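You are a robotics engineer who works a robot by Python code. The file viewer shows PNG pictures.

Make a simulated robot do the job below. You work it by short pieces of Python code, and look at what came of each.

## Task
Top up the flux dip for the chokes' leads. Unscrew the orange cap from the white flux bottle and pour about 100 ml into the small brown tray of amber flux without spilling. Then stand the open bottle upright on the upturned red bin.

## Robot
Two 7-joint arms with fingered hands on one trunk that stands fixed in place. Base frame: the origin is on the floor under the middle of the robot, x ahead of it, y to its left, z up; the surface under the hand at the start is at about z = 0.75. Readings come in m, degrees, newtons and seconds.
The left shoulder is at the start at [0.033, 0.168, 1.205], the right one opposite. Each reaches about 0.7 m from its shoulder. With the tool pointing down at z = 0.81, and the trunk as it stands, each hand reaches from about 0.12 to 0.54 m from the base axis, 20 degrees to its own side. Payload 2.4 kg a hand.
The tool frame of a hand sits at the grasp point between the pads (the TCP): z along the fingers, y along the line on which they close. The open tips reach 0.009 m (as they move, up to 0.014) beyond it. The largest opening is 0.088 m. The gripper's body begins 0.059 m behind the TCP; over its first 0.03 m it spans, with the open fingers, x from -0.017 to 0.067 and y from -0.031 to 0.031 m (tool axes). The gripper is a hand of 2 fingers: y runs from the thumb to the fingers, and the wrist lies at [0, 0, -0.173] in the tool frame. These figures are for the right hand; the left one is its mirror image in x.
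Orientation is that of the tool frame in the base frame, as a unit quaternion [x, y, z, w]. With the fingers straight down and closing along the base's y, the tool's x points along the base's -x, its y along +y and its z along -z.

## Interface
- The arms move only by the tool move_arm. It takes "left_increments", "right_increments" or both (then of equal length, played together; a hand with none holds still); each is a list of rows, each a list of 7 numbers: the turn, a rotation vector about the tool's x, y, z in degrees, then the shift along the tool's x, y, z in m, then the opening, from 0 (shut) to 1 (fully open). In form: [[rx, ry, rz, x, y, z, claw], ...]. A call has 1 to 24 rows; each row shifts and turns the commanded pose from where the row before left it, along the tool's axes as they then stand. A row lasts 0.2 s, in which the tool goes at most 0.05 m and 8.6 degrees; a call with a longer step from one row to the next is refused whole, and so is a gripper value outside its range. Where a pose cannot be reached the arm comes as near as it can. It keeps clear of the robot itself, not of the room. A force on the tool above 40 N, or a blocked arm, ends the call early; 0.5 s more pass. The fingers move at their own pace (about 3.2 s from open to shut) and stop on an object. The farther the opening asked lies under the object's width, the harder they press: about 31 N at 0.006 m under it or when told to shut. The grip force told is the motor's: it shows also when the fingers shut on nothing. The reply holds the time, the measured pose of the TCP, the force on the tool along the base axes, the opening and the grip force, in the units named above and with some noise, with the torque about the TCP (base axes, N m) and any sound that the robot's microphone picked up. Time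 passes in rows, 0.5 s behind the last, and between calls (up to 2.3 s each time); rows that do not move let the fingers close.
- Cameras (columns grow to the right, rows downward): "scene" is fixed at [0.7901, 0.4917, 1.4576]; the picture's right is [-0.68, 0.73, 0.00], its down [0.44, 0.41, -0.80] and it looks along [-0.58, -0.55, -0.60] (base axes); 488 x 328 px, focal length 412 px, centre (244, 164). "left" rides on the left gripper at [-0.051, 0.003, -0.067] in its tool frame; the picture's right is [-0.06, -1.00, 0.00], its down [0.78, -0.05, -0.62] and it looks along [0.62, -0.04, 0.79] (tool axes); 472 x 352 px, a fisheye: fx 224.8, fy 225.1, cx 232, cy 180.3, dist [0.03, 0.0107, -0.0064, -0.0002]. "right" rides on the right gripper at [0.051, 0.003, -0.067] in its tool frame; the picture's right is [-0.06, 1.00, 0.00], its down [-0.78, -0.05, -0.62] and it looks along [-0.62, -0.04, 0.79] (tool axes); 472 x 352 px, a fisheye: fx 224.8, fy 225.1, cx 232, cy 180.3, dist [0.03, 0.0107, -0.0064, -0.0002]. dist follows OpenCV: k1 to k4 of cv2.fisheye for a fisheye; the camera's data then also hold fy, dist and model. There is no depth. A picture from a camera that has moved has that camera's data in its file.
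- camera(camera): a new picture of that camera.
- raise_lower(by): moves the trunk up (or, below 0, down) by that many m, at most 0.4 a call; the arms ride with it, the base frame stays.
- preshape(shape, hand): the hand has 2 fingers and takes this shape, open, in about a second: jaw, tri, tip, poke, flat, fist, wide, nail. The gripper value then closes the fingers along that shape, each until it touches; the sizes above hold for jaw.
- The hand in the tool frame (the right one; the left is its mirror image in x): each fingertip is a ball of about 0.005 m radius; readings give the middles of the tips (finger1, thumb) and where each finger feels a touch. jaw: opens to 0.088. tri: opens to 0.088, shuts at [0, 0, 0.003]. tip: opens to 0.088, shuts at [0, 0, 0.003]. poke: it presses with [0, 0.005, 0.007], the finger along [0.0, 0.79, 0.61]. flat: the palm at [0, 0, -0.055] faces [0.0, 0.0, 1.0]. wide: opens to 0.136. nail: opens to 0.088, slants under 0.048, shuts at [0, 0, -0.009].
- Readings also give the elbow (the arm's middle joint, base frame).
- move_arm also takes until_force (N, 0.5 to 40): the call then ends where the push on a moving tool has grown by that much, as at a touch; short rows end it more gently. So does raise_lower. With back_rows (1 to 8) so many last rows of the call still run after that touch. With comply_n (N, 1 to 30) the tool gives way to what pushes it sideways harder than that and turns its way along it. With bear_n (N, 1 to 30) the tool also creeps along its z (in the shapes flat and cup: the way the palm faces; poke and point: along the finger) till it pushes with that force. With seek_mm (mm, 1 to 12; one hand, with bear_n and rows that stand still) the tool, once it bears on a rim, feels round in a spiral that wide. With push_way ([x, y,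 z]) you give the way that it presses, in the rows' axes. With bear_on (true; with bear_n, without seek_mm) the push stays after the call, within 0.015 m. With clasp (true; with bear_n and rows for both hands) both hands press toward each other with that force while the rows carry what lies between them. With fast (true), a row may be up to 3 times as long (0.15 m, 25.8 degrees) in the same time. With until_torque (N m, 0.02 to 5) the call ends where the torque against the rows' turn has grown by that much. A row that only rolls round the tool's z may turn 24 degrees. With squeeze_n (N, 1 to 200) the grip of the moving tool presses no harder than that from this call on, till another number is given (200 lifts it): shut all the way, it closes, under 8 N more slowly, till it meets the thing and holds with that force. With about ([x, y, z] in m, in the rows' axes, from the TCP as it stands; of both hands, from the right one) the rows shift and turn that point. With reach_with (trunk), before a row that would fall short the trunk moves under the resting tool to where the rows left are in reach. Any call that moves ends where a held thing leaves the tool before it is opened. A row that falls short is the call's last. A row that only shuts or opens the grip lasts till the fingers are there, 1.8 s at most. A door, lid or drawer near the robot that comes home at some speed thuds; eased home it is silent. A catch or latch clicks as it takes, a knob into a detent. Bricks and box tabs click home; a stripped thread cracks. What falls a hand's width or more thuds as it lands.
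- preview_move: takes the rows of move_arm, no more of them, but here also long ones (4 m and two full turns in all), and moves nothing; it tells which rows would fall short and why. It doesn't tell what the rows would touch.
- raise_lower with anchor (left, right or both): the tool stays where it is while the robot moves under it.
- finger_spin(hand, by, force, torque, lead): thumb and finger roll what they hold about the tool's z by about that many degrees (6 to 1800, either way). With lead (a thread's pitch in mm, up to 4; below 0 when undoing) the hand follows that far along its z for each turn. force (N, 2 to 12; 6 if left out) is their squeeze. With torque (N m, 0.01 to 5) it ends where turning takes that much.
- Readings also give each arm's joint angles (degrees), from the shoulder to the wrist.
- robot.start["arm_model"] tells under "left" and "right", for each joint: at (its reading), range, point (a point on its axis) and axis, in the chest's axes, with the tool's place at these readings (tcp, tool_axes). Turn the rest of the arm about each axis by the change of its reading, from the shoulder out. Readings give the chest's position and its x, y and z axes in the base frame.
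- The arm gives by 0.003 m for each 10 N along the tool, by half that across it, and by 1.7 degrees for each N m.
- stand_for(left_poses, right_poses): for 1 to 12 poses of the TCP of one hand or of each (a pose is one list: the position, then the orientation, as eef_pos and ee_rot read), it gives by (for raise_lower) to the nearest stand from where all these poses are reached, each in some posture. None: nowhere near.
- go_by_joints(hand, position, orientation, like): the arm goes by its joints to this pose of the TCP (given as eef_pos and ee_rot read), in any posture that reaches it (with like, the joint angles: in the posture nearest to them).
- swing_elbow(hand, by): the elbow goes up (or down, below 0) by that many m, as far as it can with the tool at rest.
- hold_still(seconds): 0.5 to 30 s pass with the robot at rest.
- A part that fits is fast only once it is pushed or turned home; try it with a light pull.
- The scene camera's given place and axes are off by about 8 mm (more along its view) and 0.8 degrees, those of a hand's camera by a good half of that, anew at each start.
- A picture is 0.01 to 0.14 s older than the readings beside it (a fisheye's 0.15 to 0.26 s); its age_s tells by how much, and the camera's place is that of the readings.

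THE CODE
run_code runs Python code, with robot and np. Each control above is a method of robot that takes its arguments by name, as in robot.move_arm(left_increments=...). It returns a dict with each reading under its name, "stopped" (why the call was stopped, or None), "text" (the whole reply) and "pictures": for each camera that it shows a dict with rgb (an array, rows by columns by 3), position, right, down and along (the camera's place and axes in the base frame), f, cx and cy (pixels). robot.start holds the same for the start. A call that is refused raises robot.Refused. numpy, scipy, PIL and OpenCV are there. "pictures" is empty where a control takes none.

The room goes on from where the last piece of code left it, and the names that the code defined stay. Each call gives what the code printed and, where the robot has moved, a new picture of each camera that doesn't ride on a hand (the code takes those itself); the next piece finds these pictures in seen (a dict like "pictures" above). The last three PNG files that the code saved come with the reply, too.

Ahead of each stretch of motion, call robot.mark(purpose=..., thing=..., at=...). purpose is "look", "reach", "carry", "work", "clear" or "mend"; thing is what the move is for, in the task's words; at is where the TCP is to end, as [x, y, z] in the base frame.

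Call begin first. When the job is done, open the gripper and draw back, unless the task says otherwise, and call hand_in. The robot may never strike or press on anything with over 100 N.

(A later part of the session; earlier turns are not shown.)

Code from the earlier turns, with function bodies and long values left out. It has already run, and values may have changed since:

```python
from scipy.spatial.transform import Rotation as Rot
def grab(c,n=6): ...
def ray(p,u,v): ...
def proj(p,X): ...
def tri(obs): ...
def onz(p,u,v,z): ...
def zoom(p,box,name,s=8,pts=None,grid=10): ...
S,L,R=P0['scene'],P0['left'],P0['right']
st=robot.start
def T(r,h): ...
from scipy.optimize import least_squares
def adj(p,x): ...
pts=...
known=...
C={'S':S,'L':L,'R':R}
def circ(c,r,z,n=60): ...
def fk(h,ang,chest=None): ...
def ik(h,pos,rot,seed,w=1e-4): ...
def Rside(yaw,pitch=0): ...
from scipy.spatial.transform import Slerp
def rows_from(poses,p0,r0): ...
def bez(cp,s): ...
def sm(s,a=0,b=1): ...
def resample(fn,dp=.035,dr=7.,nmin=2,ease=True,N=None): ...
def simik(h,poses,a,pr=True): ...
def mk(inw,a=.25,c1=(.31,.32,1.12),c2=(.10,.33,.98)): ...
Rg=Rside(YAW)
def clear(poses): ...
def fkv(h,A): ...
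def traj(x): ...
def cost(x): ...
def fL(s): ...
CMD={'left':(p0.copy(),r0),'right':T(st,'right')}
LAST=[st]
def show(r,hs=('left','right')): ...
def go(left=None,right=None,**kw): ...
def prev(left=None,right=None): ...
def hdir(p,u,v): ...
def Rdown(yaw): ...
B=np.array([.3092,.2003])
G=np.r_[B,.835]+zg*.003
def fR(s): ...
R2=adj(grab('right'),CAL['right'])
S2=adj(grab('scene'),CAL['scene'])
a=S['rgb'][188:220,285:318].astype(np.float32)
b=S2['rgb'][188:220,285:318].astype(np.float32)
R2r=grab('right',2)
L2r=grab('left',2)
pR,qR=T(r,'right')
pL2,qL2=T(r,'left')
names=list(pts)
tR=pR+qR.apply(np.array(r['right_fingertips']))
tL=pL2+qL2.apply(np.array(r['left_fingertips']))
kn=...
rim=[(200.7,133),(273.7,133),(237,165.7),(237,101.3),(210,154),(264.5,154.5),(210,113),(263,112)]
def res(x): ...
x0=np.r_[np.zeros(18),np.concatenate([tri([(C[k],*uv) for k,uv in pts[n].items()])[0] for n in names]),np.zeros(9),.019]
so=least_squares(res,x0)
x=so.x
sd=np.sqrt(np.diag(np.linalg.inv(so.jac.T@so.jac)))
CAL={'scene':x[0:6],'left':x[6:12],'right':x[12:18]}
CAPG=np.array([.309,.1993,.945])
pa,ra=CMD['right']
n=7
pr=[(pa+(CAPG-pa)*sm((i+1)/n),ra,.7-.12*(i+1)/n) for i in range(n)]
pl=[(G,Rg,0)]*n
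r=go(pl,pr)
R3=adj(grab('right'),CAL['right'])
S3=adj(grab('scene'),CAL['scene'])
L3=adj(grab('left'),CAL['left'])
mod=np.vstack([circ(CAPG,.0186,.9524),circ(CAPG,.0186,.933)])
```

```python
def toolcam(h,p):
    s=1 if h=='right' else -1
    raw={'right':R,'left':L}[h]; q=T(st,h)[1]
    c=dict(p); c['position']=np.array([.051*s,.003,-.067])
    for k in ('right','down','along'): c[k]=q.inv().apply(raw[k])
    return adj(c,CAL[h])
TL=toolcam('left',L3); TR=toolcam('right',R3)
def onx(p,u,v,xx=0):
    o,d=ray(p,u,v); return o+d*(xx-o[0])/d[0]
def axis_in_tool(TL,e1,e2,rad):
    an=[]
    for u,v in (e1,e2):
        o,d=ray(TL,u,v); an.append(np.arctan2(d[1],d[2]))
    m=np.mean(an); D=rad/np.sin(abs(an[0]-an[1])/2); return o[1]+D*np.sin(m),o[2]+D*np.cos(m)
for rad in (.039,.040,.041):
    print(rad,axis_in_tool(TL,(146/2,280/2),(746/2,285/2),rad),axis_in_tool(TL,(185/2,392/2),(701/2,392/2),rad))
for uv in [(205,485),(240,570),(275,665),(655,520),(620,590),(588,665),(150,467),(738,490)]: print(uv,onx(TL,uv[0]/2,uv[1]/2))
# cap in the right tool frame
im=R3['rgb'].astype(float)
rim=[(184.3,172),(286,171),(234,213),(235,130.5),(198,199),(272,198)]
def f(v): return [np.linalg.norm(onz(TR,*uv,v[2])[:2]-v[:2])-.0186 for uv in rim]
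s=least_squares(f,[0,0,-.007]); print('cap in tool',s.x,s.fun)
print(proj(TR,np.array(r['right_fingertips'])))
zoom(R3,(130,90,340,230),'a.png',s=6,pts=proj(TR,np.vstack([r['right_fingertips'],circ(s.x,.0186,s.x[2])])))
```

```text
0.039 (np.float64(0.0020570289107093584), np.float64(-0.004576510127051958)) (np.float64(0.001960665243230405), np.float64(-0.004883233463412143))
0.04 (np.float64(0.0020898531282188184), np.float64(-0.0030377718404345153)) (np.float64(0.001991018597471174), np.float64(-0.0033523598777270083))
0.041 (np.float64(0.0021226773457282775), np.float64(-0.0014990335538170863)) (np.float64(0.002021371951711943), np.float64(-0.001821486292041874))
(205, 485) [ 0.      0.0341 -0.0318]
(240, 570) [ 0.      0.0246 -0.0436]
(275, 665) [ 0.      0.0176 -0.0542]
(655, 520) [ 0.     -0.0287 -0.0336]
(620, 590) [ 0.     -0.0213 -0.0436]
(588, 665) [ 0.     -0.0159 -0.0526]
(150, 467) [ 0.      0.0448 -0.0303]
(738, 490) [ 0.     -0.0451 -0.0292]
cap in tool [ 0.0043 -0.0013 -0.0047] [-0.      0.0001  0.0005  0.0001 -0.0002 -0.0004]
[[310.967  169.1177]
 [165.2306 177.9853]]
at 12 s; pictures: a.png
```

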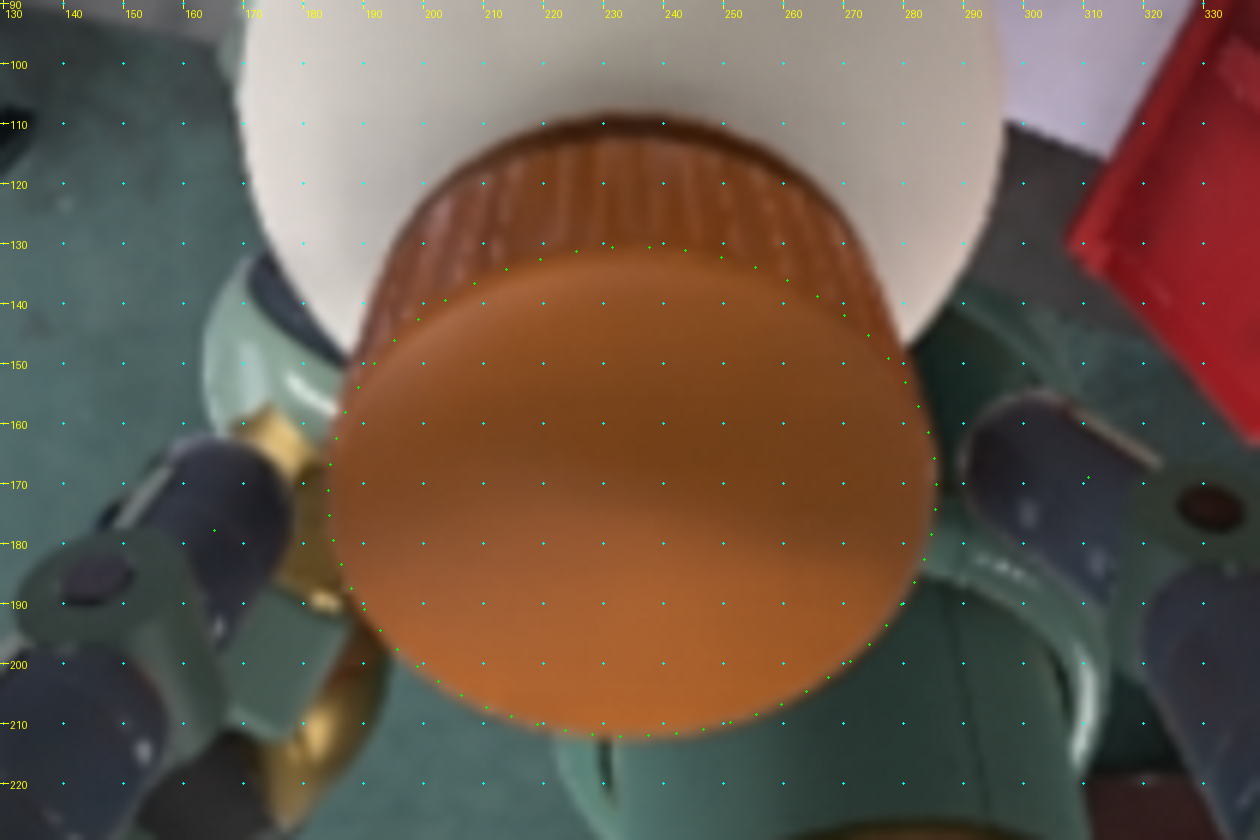

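```python
pa,ra=CMD['right']
pc=pa+ra.apply([.0033,-.0003,.0005])
robot.mark(purpose='reach',thing='orange cap',at=[float(v) for v in CAPG])
r=go(None,[(pc,ra,.54),(pc,ra,0),(pc,ra,0),(pc,ra,0)]); print(r['text'])
R4=adj(grab('right'),CAL['right'])
zoom(R4,(130,90,340,230),'a.png',s=6,pts=proj(TR,np.vstack([r['right_fingertips'],circ([0,0],.0186,-.0055)])))
```

```text
time: 13.0
left_eef_pos: [0.3117, 0.1976, 0.8362]
left_ee_rot: [0.092, 0.7, -0.09, 0.702]
left_wrist_force: [0.4, -1.5, 0.4]
left_mean force: [0.17, -0.94, 0.3]
left_wrist_torque: [0.0, 0.04, 0.13]
left_width: 0.0688
left_grasp_force: 30.9
left_shape: jaw
left_fingertips: [[-0.0006, 0.0433, 0.0034], [-0.0008, -0.0373, 0.0038]]
left_touch: [[0.0001, 0.0413, 0.0022], [0.0006, -0.0358, 0.0025]]
left_joint angles: [34.6, 54.1, -111.5, 94.8, 96.3, 77.9, 53.6]
left_elbow: [0.1191, 0.3709, 1.0518]
right_eef_pos: [0.3084, 0.1996, 0.9448]
right_ee_rot: [0.982, 0.191, 0.0, 0.002]
right_wrist_force: [0.9, -0.3, -0.2]
right_mean force: [-0.25, 0.31, -0.1]
right_wrist_torque: [-0.02, 0.01, -0.11]
right_width: 0.032
right_grasp_force: 31.1
right_shape: jaw
right_fingertips: [[0.001, 0.0204, 0.0031], [0.0003, -0.0206, 0.0014]]
right_touch: [[0.0003, 0.0176, 0.0038], [-0.0004, -0.0188, 0.0021]]
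right_joint angles: [83.5, -20.9, -99.9, 66.1, 84.5, -80.6, 156.2]
right_elbow: [0.2748, -0.0442, 1.1621]
right joints allow a turn about the tool's z of: [20.0, -320.0]
trunk travel left (down, up): [-0.435, 0.415]
chest position: [0.0162, 0.0026, 1.2075]
chest axes: [[0.9986, -0.0001, -0.0521], [0.0, 1.0, -0.002], [0.0521, 0.002, 0.9986]]
at 13 s; pictures: scene, a.png
```

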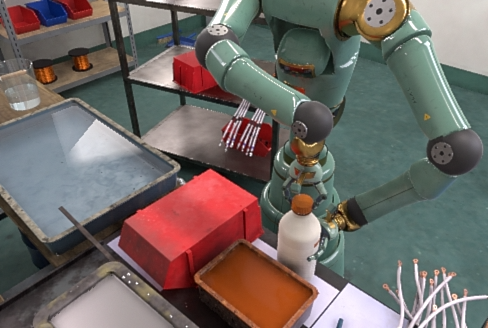

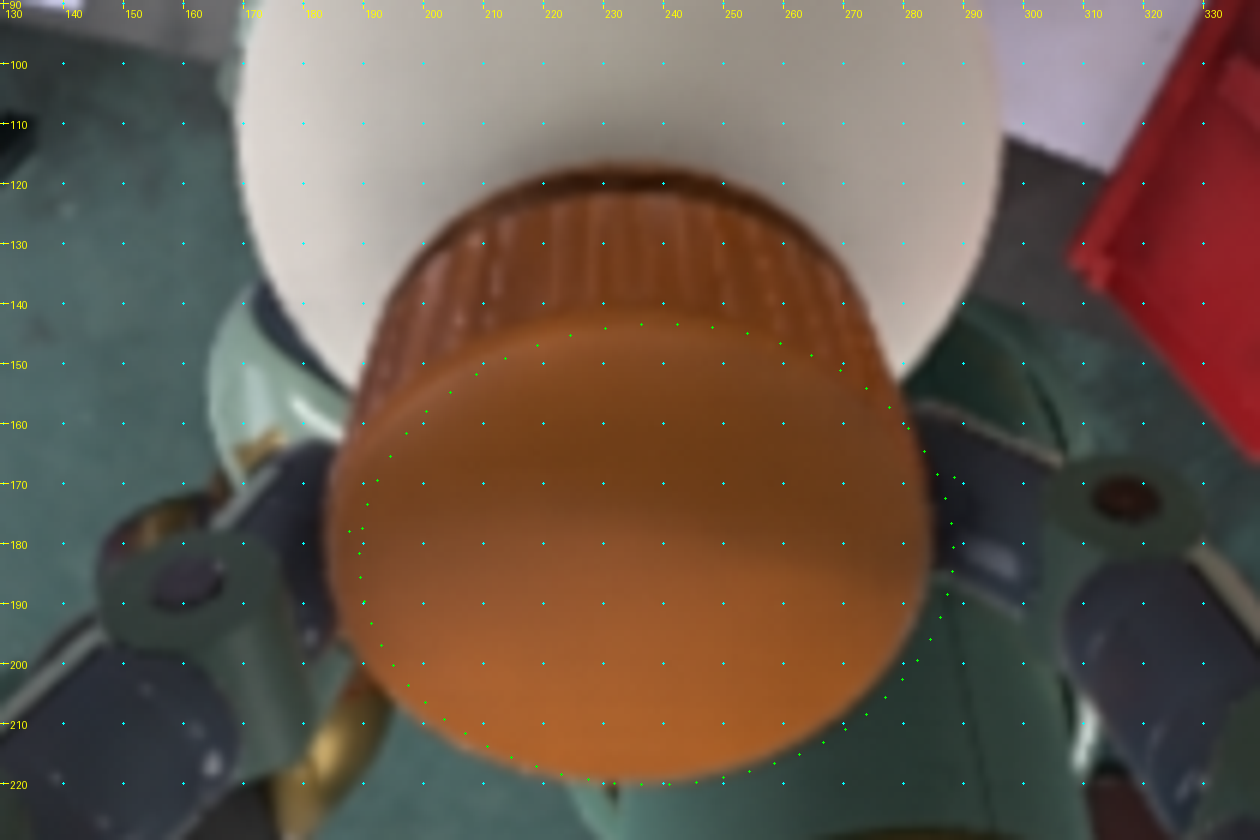

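```python
def turn(steps,pitch=.003,c=0):
    p,q=CMD['right']; out=[]; a=0
    for s in steps:
        a+=s; out.append((p+np.array([0,0,pitch*a/360]),Rot.from_euler('z',a,degrees=True)*q,c))
    return out
robot.mark(purpose='work',thing='unscrew the orange cap',at=[.309,.1995,.948])
r=go(None,turn([4,6,8,10,12,15,15]),until_torque=1.8); print(r['text'])
R5=adj(grab('right',3),CAL['right']); L5=adj(grab('left',3),CAL['left'])
zoom(R5,(130,20,340,230),'a.png',s=4,grid=0)
zoom(L5,(0,0,472,352),'c.png',s=2,grid=0)
```

```text
time: 14.9
left_eef_pos: [0.3111, 0.1977, 0.8361]
left_ee_rot: [0.094, 0.7, -0.091, 0.702]
left_wrist_force: [-0.7, 0.4, -0.8]
left_wrist_torque: [0.03, -0.03, 0.05]
left_width: 0.0677
left_grasp_force: 31.2
left_shape: jaw
left_fingertips: [[0.0005, 0.044, 0.0031], [-0.0003, -0.037, 0.0032]]
left_touch: [[-0.0002, 0.0411, 0.0032], [0.0004, -0.0344, 0.0028]]
left_joint angles: [34.8, 54.5, -111.5, 95.3, 96.1, 77.7, 53.4]
left_elbow: [0.1186, 0.3738, 1.0493]
right_eef_pos: [0.3106, 0.2004, 0.9461]
right_ee_rot: [0.694, 0.72, -0.001, 0.001]
right_wrist_force: [0.4, -0.2, 0.7]
right_wrist_torque: [-0.01, -0.01, -0.03]
right_width: 0.032
right_grasp_force: 14.2
right_shape: jaw
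right_fingertips: [[0.0002, 0.0188, 0.0021], [-0.0004, -0.0222, 0.0031]]
right_touch: [[-0.0001, 0.0169, 0.0031], [0.0007, -0.0202, 0.003]]
right_joint angles: [84.9, -20.9, -101.0, 66.3, 86.3, -79.6, 86.2]
right_elbow: [0.2719, -0.048, 1.1676]
right joints allow a turn about the tool's z of: [90.0, -250.0]
trunk travel left (down, up): [-0.435, 0.415]
chest position: [0.0153, 0.0022, 1.2055]
chest axes: [[0.9986, -0.0001, -0.0526], [0.0, 1.0, -0.0021], [0.0526, 0.0021, 0.9986]]
at 15 s; pictures: scene, a.png, c.png
```

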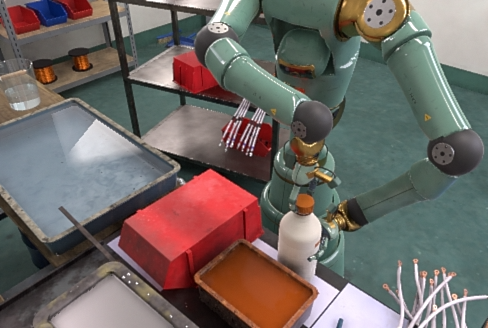

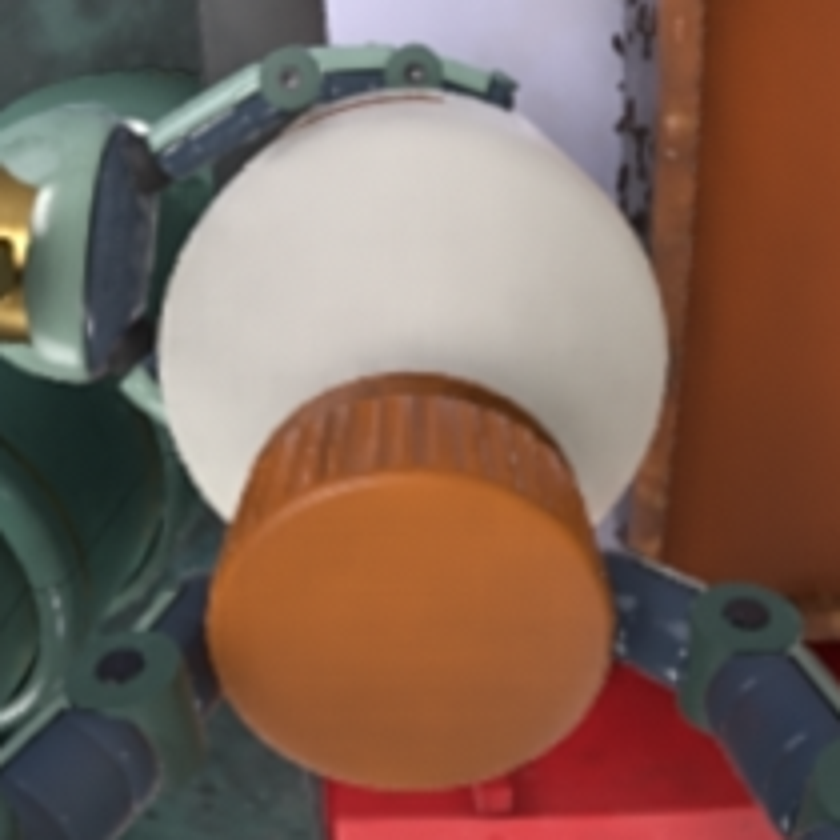

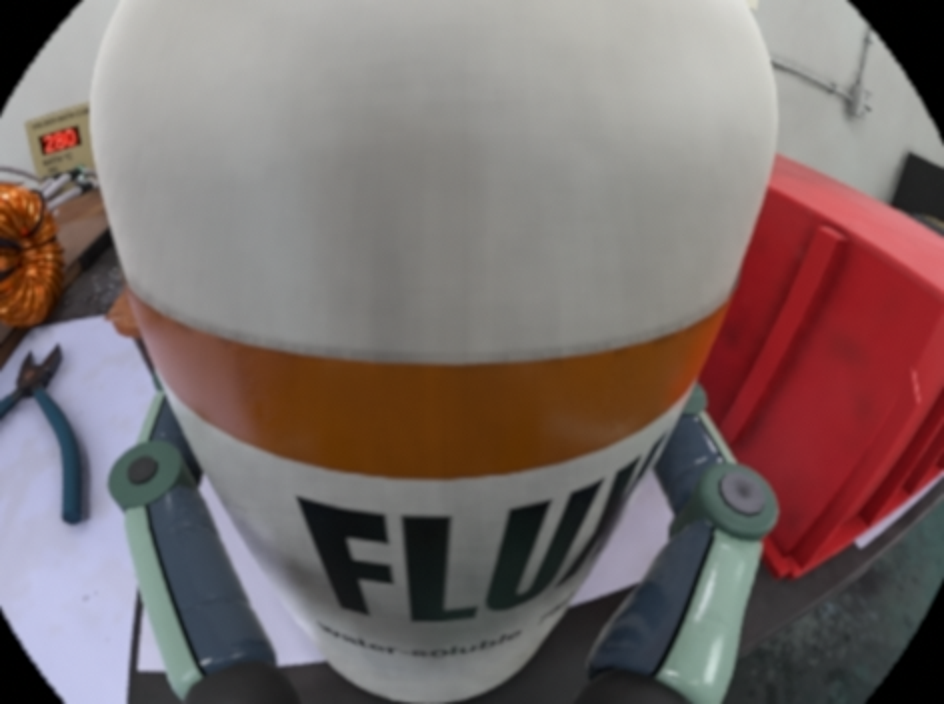

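```python
ps=turn([15]+[22]*10+[10]); print(prev(None,ps))
r=go(None,ps,until_torque=1.0); print(r['text'])
R6=adj(grab('right',3),CAL['right']); L6=adj(grab('left',3),CAL['left']); S6=adj(grab('scene'),CAL['scene'])
zoom(R6,(130,20,340,230),'a.png',s=4,grid=0)
zoom(S6,(250,140,370,300),'b.png',s=6,grid=0)
zoom(L6,(0,0,472,352),'c.png',s=2,grid=0)
```

```text
every row is in reach
right fingertips at the last pose, as now bent (base frame): [[0.303, 0.183, 0.945], [0.319, 0.22, 0.945]]
time: 17.7
left_eef_pos: [0.3125, 0.197, 0.8368]
left_ee_rot: [0.094, 0.7, -0.089, 0.702]
left_wrist_force: [2.1, -1.0, 1.5]
left_wrist_torque: [0.14, 0.02, 0.05]
left_width: 0.0672
left_grasp_force: 30.9
left_shape: jaw
left_fingertips: [[0.0005, 0.044, 0.0031], [-0.0003, -0.037, 0.0032]]
left_touch: [[0.0001, 0.0418, 0.0024], [0.0, -0.0348, 0.0017]]
left_joint angles: [34.9, 54.5, -111.5, 95.5, 96.2, 77.5, 53.1]
left_elbow: [0.1186, 0.3738, 1.0493]
right_eef_pos: [0.3103, 0.1999, 0.9477]
right_ee_rot: [0.98, -0.197, -0.002, 0.0]
right_wrist_force: [-0.5, 1.8, -0.2]
right_wrist_torque: [-0.01, 0.02, 0.01]
right_width: 0.0326
right_grasp_force: 31.4
right_shape: jaw
right_fingertips: [[-0.0002, 0.02, 0.0025], [-0.0002, -0.0205, 0.0017]]
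right_touch: [[0.0002, 0.0184, 0.0018], [0.0005, -0.0187, 0.0022]]
right_joint angles: [86.7, -21.2, -102.4, 66.3, 88.9, -78.3, -159.1]
right_elbow: [0.2718, -0.0451, 1.1738]
right joints allow a turn about the tool's z of: [330.0, -10.0]
trunk travel left (down, up): [-0.435, 0.415]
chest position: [0.0154, 0.0021, 1.2051]
chest axes: [[0.9986, -0.0001, -0.0527], [0.0, 1.0, -0.0021], [0.0527, 0.0021, 0.9986]]
at 18 s; pictures: scene, a.png, b.png, c.png
```

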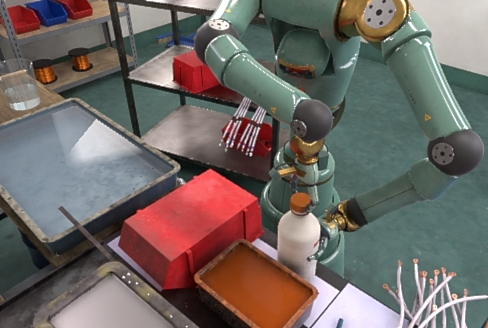

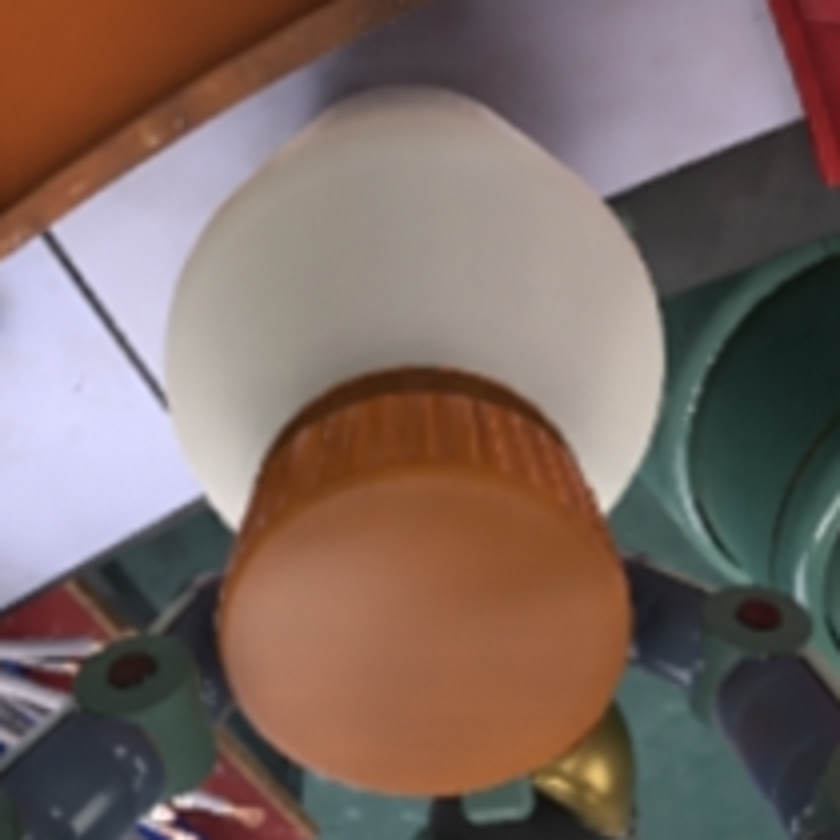

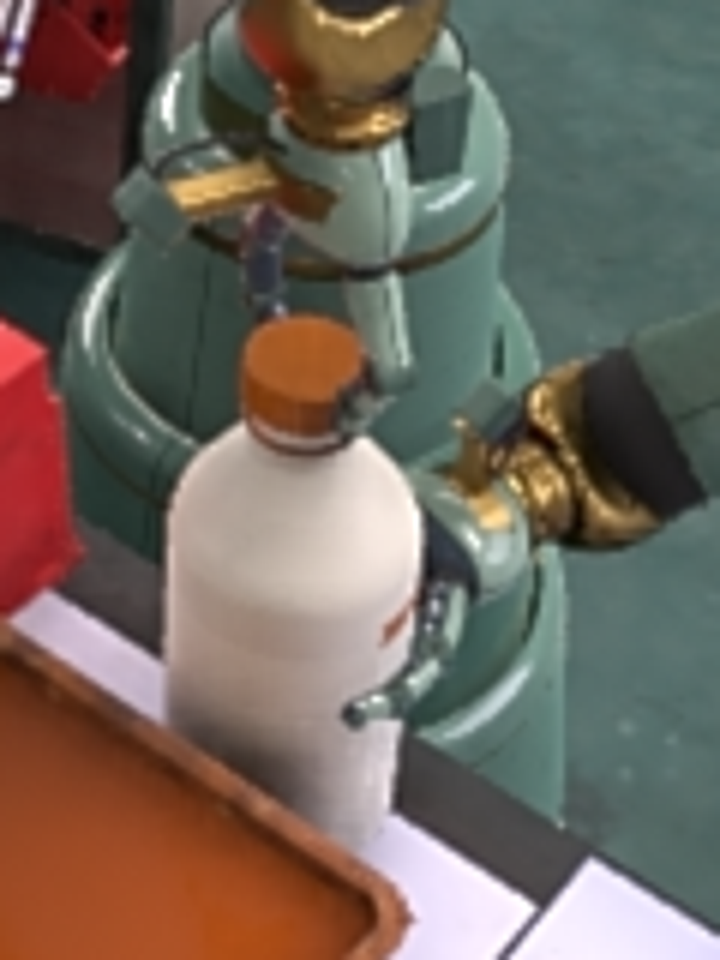

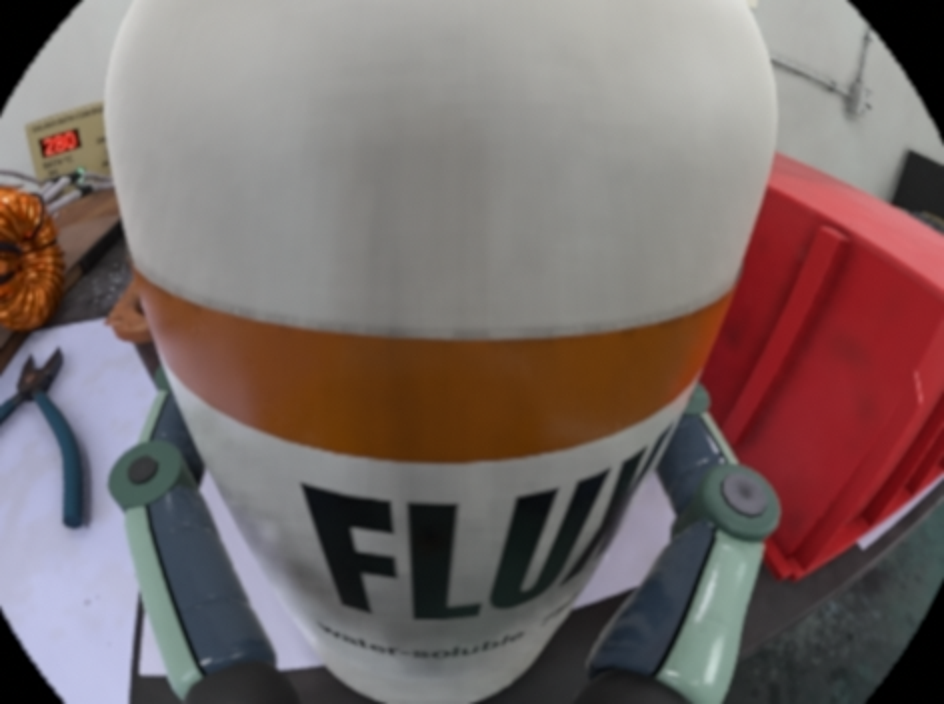

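```python
pk,qk=CMD['right']
robot.mark(purpose='work',thing='lift the orange cap lightly off its thread',at=[.31,.2,.957])
r=go(None,[(pk+np.array([0,0,.0015*(i+1)]),qk,0) for i in range(6)],until_force=3.5); print(r['text'])
S6=adj(grab('scene'),CAL['scene']); zoom(S6,(250,140,370,300),'b.png',s=6,grid=0)
```

```text
time: 19.4
left_eef_pos: [0.3122, 0.1971, 0.8366]
left_ee_rot: [0.094, 0.7, -0.091, 0.702]
left_wrist_force: [1.7, -0.4, 0.8]
left_wrist_torque: [0.05, 0.06, 0.01]
left_width: 0.0672
left_grasp_force: 30.7
left_shape: jaw
left_fingertips: [[0.0005, 0.044, 0.0031], [-0.0003, -0.037, 0.0032]]
left_touch: [[-0.0005, 0.0422, 0.0022], [0.0003, -0.0352, 0.0017]]
left_joint angles: [34.9, 54.6, -111.5, 95.4, 96.2, 77.6, 53.4]
left_elbow: [0.1186, 0.3738, 1.0493]
right_eef_pos: [0.3105, 0.2004, 0.9561]
right_ee_rot: [0.98, -0.199, -0.002, 0.0]
right_wrist_force: [-0.9, -0.3, -0.1]
right_wrist_torque: [-0.02, -0.01, 0.0]
right_width: 0.0324
right_grasp_force: 14.4
right_shape: jaw
right_fingertips: [[0.0001, 0.0182, 0.0027], [-0.0003, -0.0232, 0.003]]
right_touch: [[-0.0004, 0.017, 0.0032], [0.0012, -0.02, 0.003]]
right_joint angles: [87.7, -20.8, -101.4, 67.4, 89.3, -79.2, -158.4]
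right_elbow: [0.2725, -0.0475, 1.1754]
right joints allow a turn about the tool's z of: [330.0, -10.0]
trunk travel left (down, up): [-0.435, 0.415]
chest position: [0.0154, 0.0021, 1.2051]
chest axes: [[0.9986, -0.0001, -0.0527], [0.0, 1.0, -0.0021], [0.0527, 0.0021, 0.9986]]
at 19 s; pictures: scene, b.png
```

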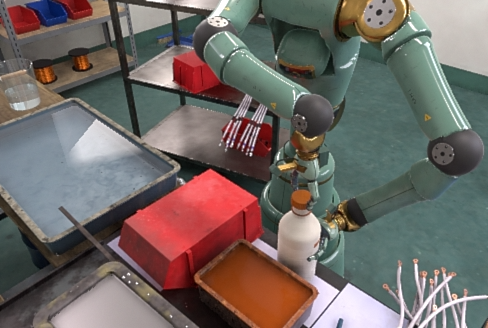

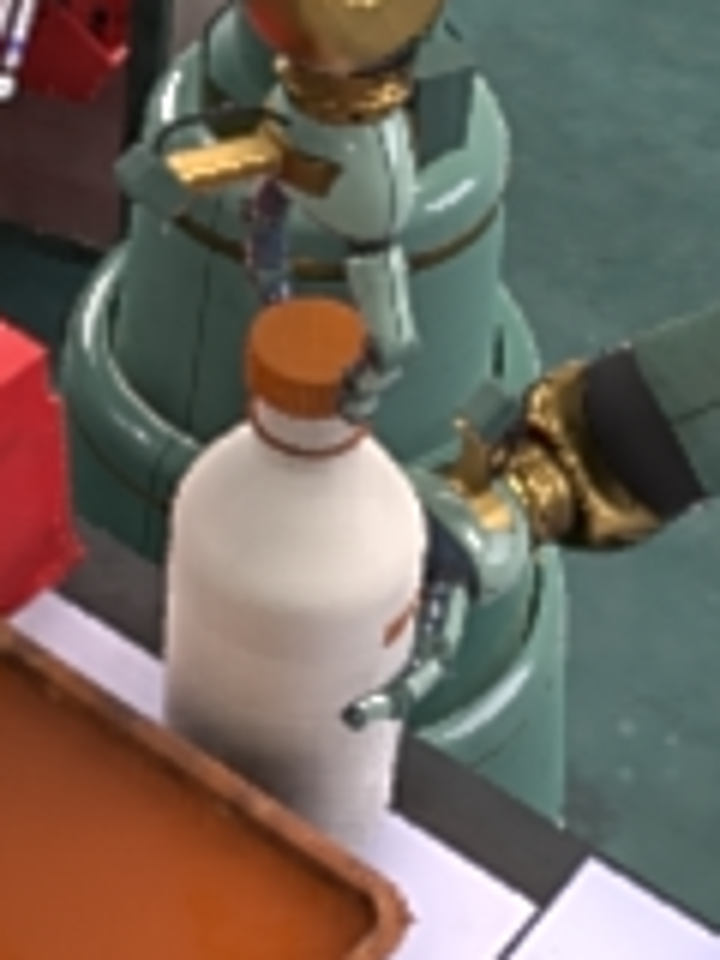

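```python
pk,qk=CMD['right']
CP_=np.array([.322,-.042,.881])
def fC(s): return bez([pk,pk+[0,0,.045],pk+[0,-.01,.07],(.32,-.03,1.0),CP_+[0,0,.06],CP_],s),Rdown(157-82*sm(s,.15,.85)),0
ps=resample(fC,dp=.028,dr=8); print(len(ps),prev(None,ps)); print(np.array([p for p,_,_ in ps]))
robot.mark(purpose='carry',thing='orange cap',at=[.322,-.042,.873])
r=go(None,ps); show(r)
R7=adj(grab('right',3),CAL['right']); S7=adj(grab('scene'),CAL['scene'])
zoom(R7,(0,0,472,352),'a.png',s=3,grid=0)
zoom(S7,(170,120,340,260),'b.png',s=7)
```

```text
16 every row is in reach
right fingertips at the last pose, as now bent (base frame): [[0.302, -0.038, 0.879], [0.343, -0.049, 0.879]]
[[ 0.312   0.2005  0.9652]
 [ 0.3121  0.1947  0.9826]
 [ 0.3129  0.1722  0.9965]
 [ 0.3136  0.1508  1.0001]
 [ 0.3144  0.1305  1.0005]
 [ 0.3152  0.1106  0.9991]
 [ 0.3159  0.0907  0.9962]
 [ 0.3167  0.0709  0.9919]
 [ 0.3175  0.051   0.9862]
 [ 0.3184  0.031   0.9787]
 [ 0.3193  0.0107  0.9687]
 [ 0.3202 -0.0106  0.9542]
 [ 0.3212 -0.0291  0.9338]
 [ 0.3218 -0.0396  0.9085]
 [ 0.322  -0.0418  0.8901]
 [ 0.322  -0.042   0.881 ]]
t 23.0 stopped None
left [0.3118, 0.1981, 0.8362] [0.093, 0.7, -0.091, 0.702] F [0.8, 0.7, 0.3] M [0.02, -0.01, 0.01] w 0.0672 g 31.1 J [36.0, 54.3, -113.3, 95.2, 96.7, 78.5, 53.8] el [0.1223, 0.3726, 1.049]
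right [0.3203, -0.0433, 0.8817] [-0.611, 0.792, 0.0, 0.0] F [-0.8, -0.1, -0.1] M [0.05, 0.01, 0.03] w 0.0317 g 14.1 J [83.7, 27.9, -112.0, 109.9, 72.2, -68.5, -78.3] el [0.2796, -0.2708, 1.1529]
  left_touch : [[0.0006, 0.0419, 0.0031], [0.0005, -0.0351, 0.0018]]
  right_touch : [[0.0005, 0.0173, 0.0028], [0.0014, -0.0204, 0.0028]]
  right joints allow a turn about the tool's z of : [280.0, -100.0]
at 23 s; pictures: scene, a.png, b.png
```

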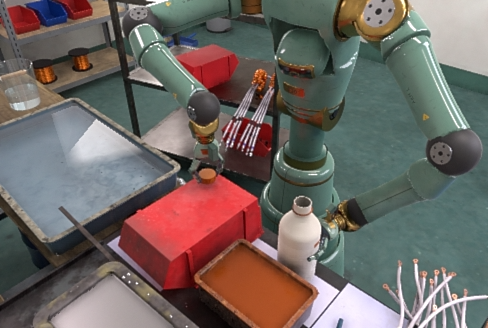

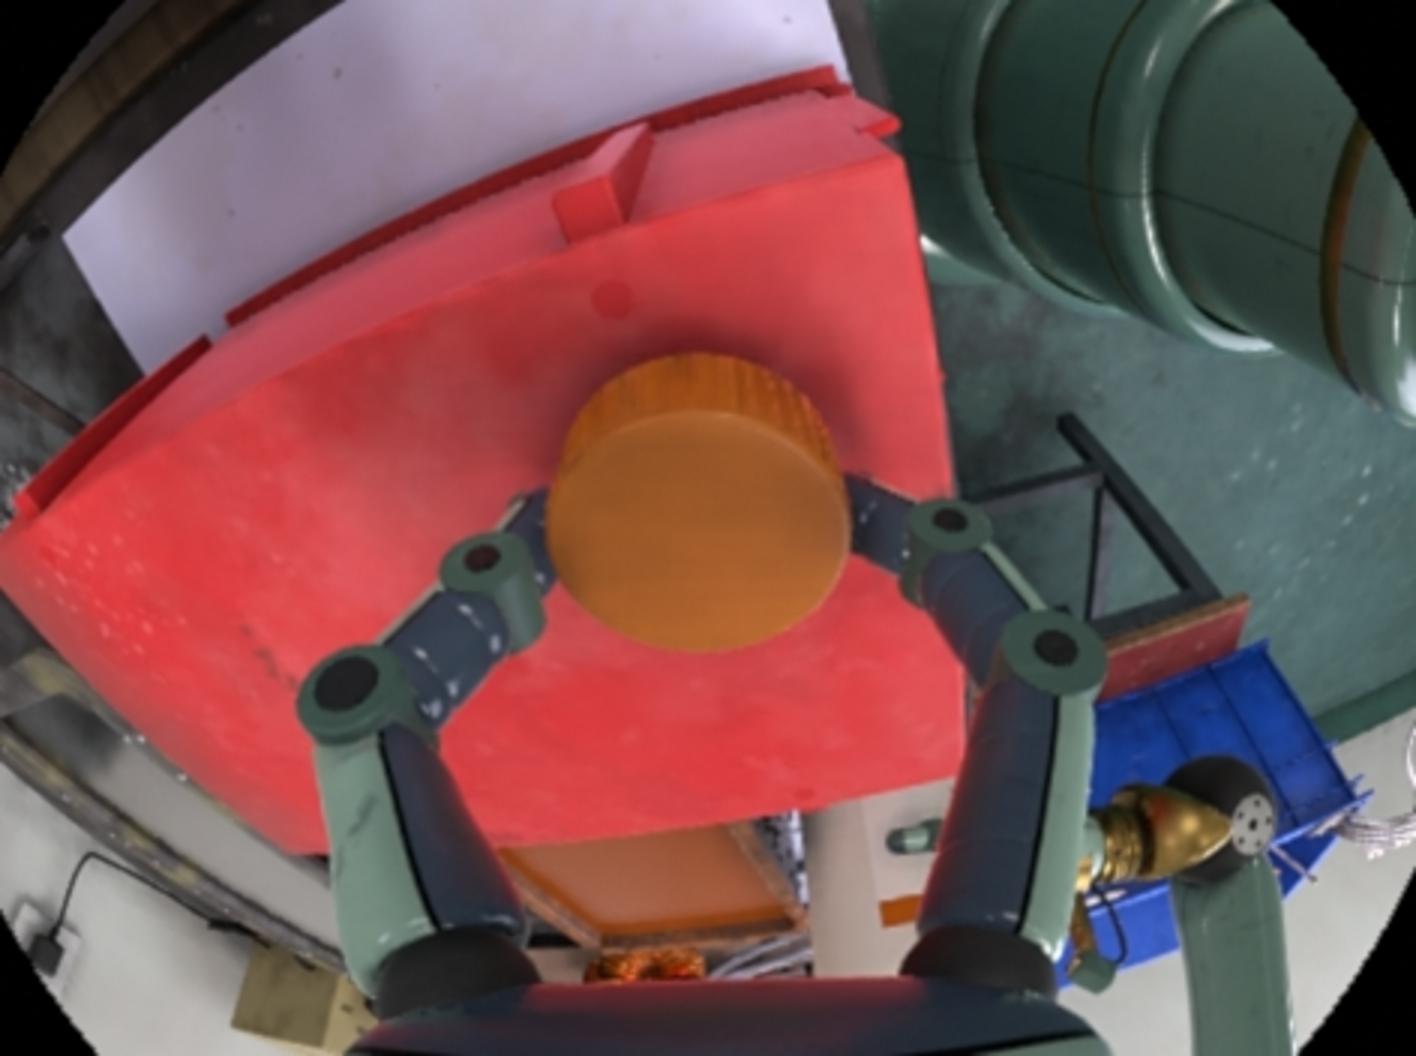

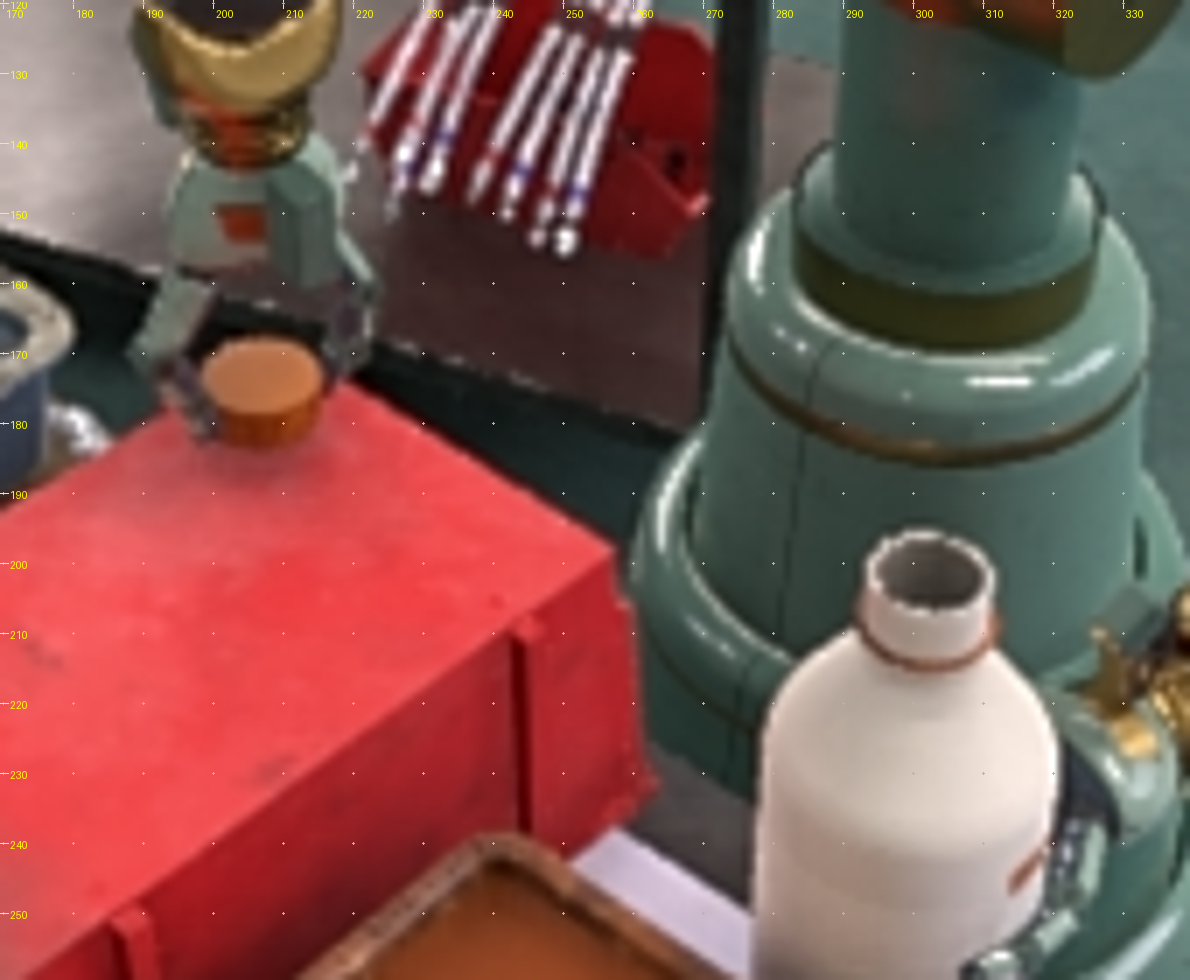

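```python
pk,qk=CMD['right']
r=go(None,[(pk-np.array([0,0,.002*(i+1)]),qk,0) for i in range(8)],until_force=2.5); show(r)
```

```text
t 25.0 stopped stopped in row 8 (right hand): the force on the tool changed by as much as was asked; the commanded pose now lies on the row's line, as far along as the tool got
left [0.3118, 0.198, 0.8362] [0.095, 0.7, -0.091, 0.702] F [-0.1, 0.6, 0.2] M [0.01, 0.02, 0.02] w 0.0671 g 30.6 J [36.1, 54.3, -113.3, 95.2, 96.7, 78.5, 53.8] el [0.1223, 0.3726, 1.049]
right [0.3205, -0.0425, 0.872] [-0.607, 0.795, -0.001, -0.002] F [0.3, -0.2, 0.1] M [-0.01, 0.01, 0.02] w 0.0311 g 18.9 J [82.2, 27.4, -112.5, 108.2, 71.1, -67.7, -78.3] el [0.2763, -0.2704, 1.1479]
  left_touch : [[-0.0001, 0.0425, 0.003], [-0.0003, -0.0351, 0.0032]]
  right_touch : [[-0.0003, 0.0166, 0.0036], [0.0014, -0.0185, 0.0028]]
  right joints allow a turn about the tool's z of : [290.0, -100.0]
  stopped in row 8 (right hand) : the force on the tool changed by as much as was asked; the commanded pose now lies on the row's line, as far along as the tool got
at 25 s; pictures: scene
```

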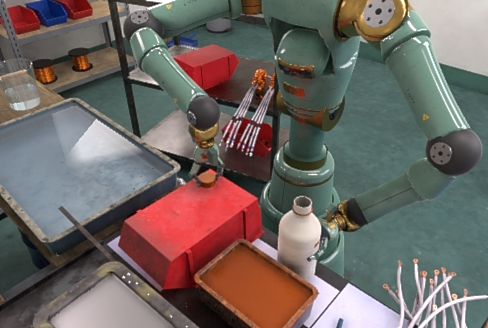

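```python
pk,qk=CMD['right']
WP=np.array([.325,-.115,1.03]); WR=Rdown(73)
slr=Slerp([0,1],Rot.concatenate([qk,WR]))
def fW(s): return bez([pk,pk+[0,0,.09],WP],s),slr(s),.66+.34*min(1,1.5*s)
ps=[(pk,qk,.64)]+resample(fW,dp=.03); print(prev(None,ps))
robot.mark(purpose='clear',thing='orange cap',at=[float(v) for v in WP])
r=go(None,ps); show(r)
R8=adj(grab('right',8),CAL['right']); S8=adj(grab('scene',8),CAL['scene']); L8=adj(grab('left',4),CAL['left'])
zoom(R8,(0,0,472,352),'a.png',s=2,grid=0)
zoom(R8,(160,190,340,335),'b.png',s=7)
zoom(L8,(0,0,472,352),'c.png',s=2,grid=0)
```

```text
every row is in reach
right fingertips at the last pose, as now bent (base frame): [[0.307, -0.11, 1.025], [0.346, -0.122, 1.026]]
t 28.8 stopped None
left [0.3118, 0.1978, 0.8363] [0.093, 0.7, -0.09, 0.702] F [0.4, 0.6, 0.1] M [0.03, 0.01, -0.01] w 0.067 g 30.6 J [36.0, 54.3, -113.3, 95.1, 96.7, 78.5, 53.8] el [0.1223, 0.3726, 1.049]
right [0.3255, -0.116, 1.0285] [-0.598, 0.801, -0.002, 0.0] F [0.3, -0.1, 0.7] M [-0.01, -0.01, 0.0] w 0.0864 g 0.1 J [103.1, 47.5, -102.3, 123.9, 92.9, -82.2, -88.1] el [0.2337, -0.3469, 1.2337]
  left_touch : [[0.0, 0.0422, 0.0015], [-0.0002, -0.0344, 0.003]]
  right joints allow a turn about the tool's z of : [260.0, -80.0]
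at 29 s; pictures: scene, a.png, b.png, c.png
```

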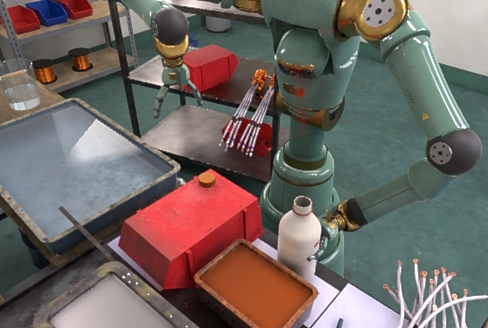

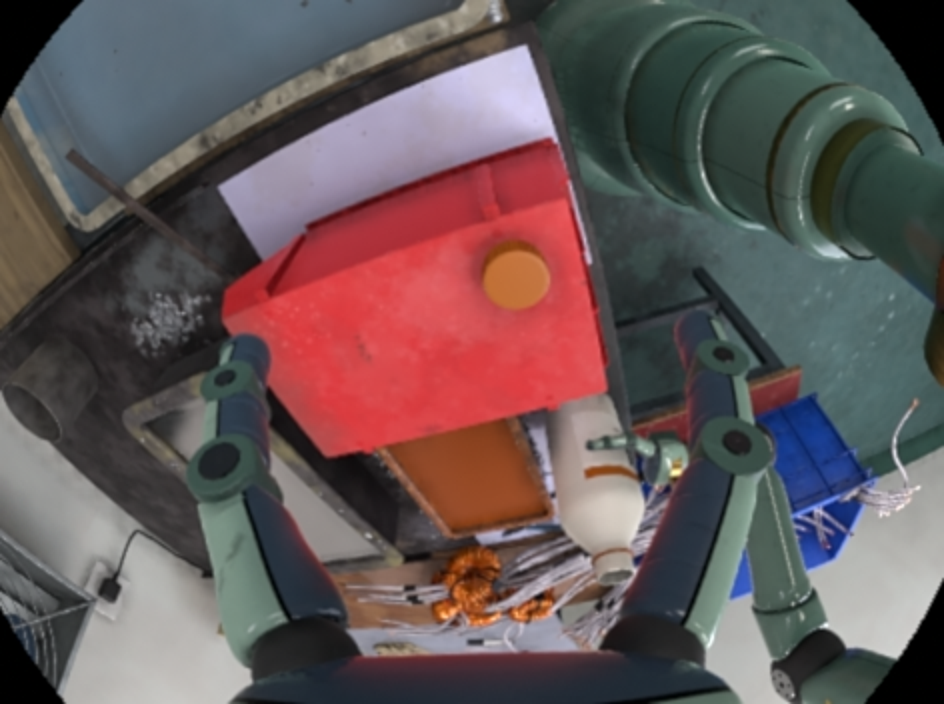

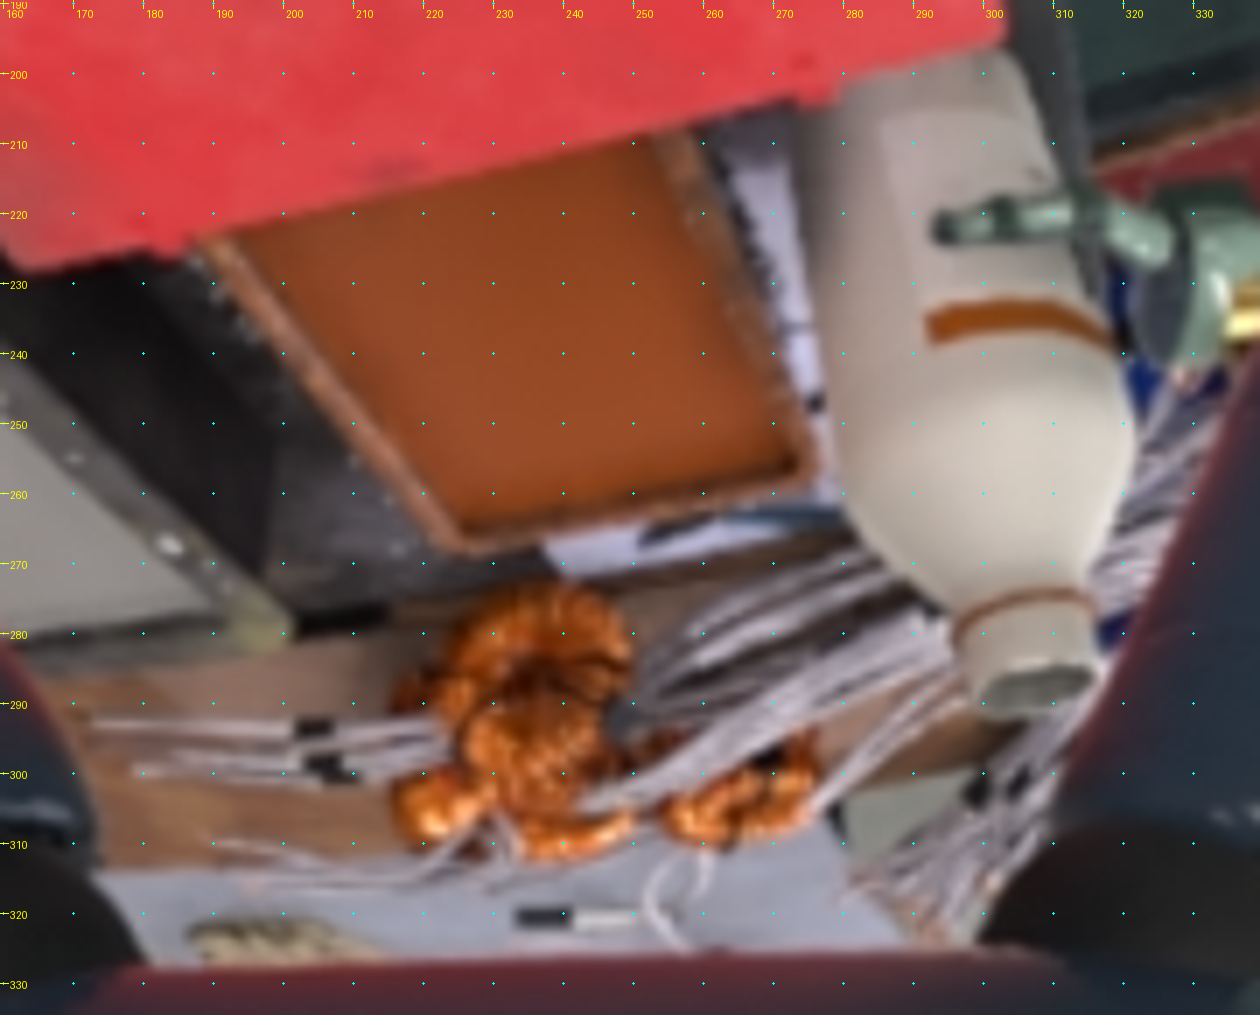

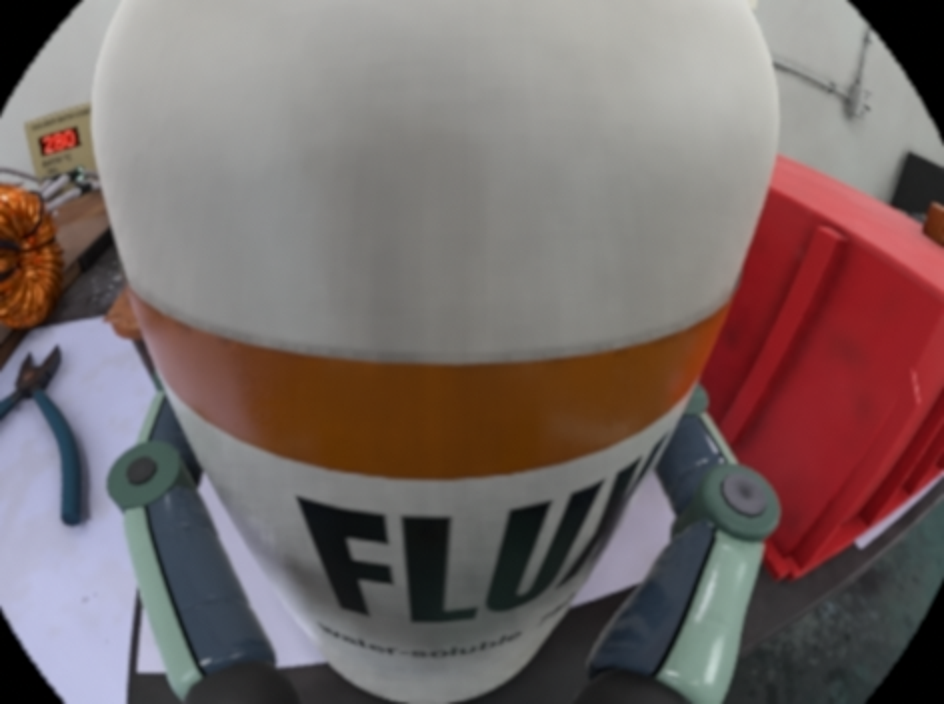

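```python
mouth0=tri([(S7,302.4,201.0),(R8,307.3,288.0)]); print('mouth',mouth0)
pL,qL=T(r,'left'); print('mouth in tool',qL.inv().apply(mouth0[0]-pL))
pk,qk=CMD['left']
robot.mark(purpose='carry',thing='white flux bottle to the brown tray',at=[.433,.32,.93])
r=go([(pk+np.array([0,0,dz]),qk,0) for dz in (.002,.007,.015,.023,.028,.03)]); show(r,['left'])
r=robot.hold_still(seconds=2); LAST[0]=r; show(r,['left'])
R9=adj(grab('right',4),CAL['right']); S9=adj(grab('scene',4),CAL['scene']); L9=adj(grab('left',4),CAL['left'])
zoom(S9,(250,160,370,300),'a.png',s=6)
zoom(R9,(240,190,360,335),'b.png',s=6)
zoom(L9,(0,0,472,352),'c.png',s=2,grid=0)
```

```text
mouth (array([0.31  , 0.2006, 0.9496]), [0.0006, 0.0006])
mouth in tool [-0.1133  0.0028 -0.0022]
t 30.4 stopped None
left [0.3114, 0.1971, 0.867] [0.094, 0.7, -0.091, 0.702] F [-0.5, -0.1, -4.2] M [0.0, -0.05, 0.01] w 0.067 g 31.6 J [38.0, 59.6, -112.4, 104.2, 97.0, 76.3, 49.7] el [0.1154, 0.3865, 1.0667]
  left_touch : [[-0.0001, 0.0417, 0.0032], [0.0005, -0.0339, 0.0026]]
  left joints allow a turn about the tool's z of : [220.0, -120.0]
t 32.4 stopped None
left [0.3113, 0.197, 0.8669] [0.094, 0.7, -0.091, 0.702] F [-0.4, 0.7, -6.0] M [-0.02, 0.02, 0.01] w 0.067 g 30.5 J [38.0, 59.6, -112.5, 104.2, 97.0, 76.3, 49.8] el [0.1154, 0.3865, 1.0667]
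  left_mean force : [0.07, 0.0, -3.88]
  left_touch : [[0.0007, 0.0418, 0.0027], [-0.0002, -0.0352, 0.0036]]
  right_mean force : [-0.01, -0.04, -0.01]
at 32 s; pictures: scene, a.png, b.png, c.png
```

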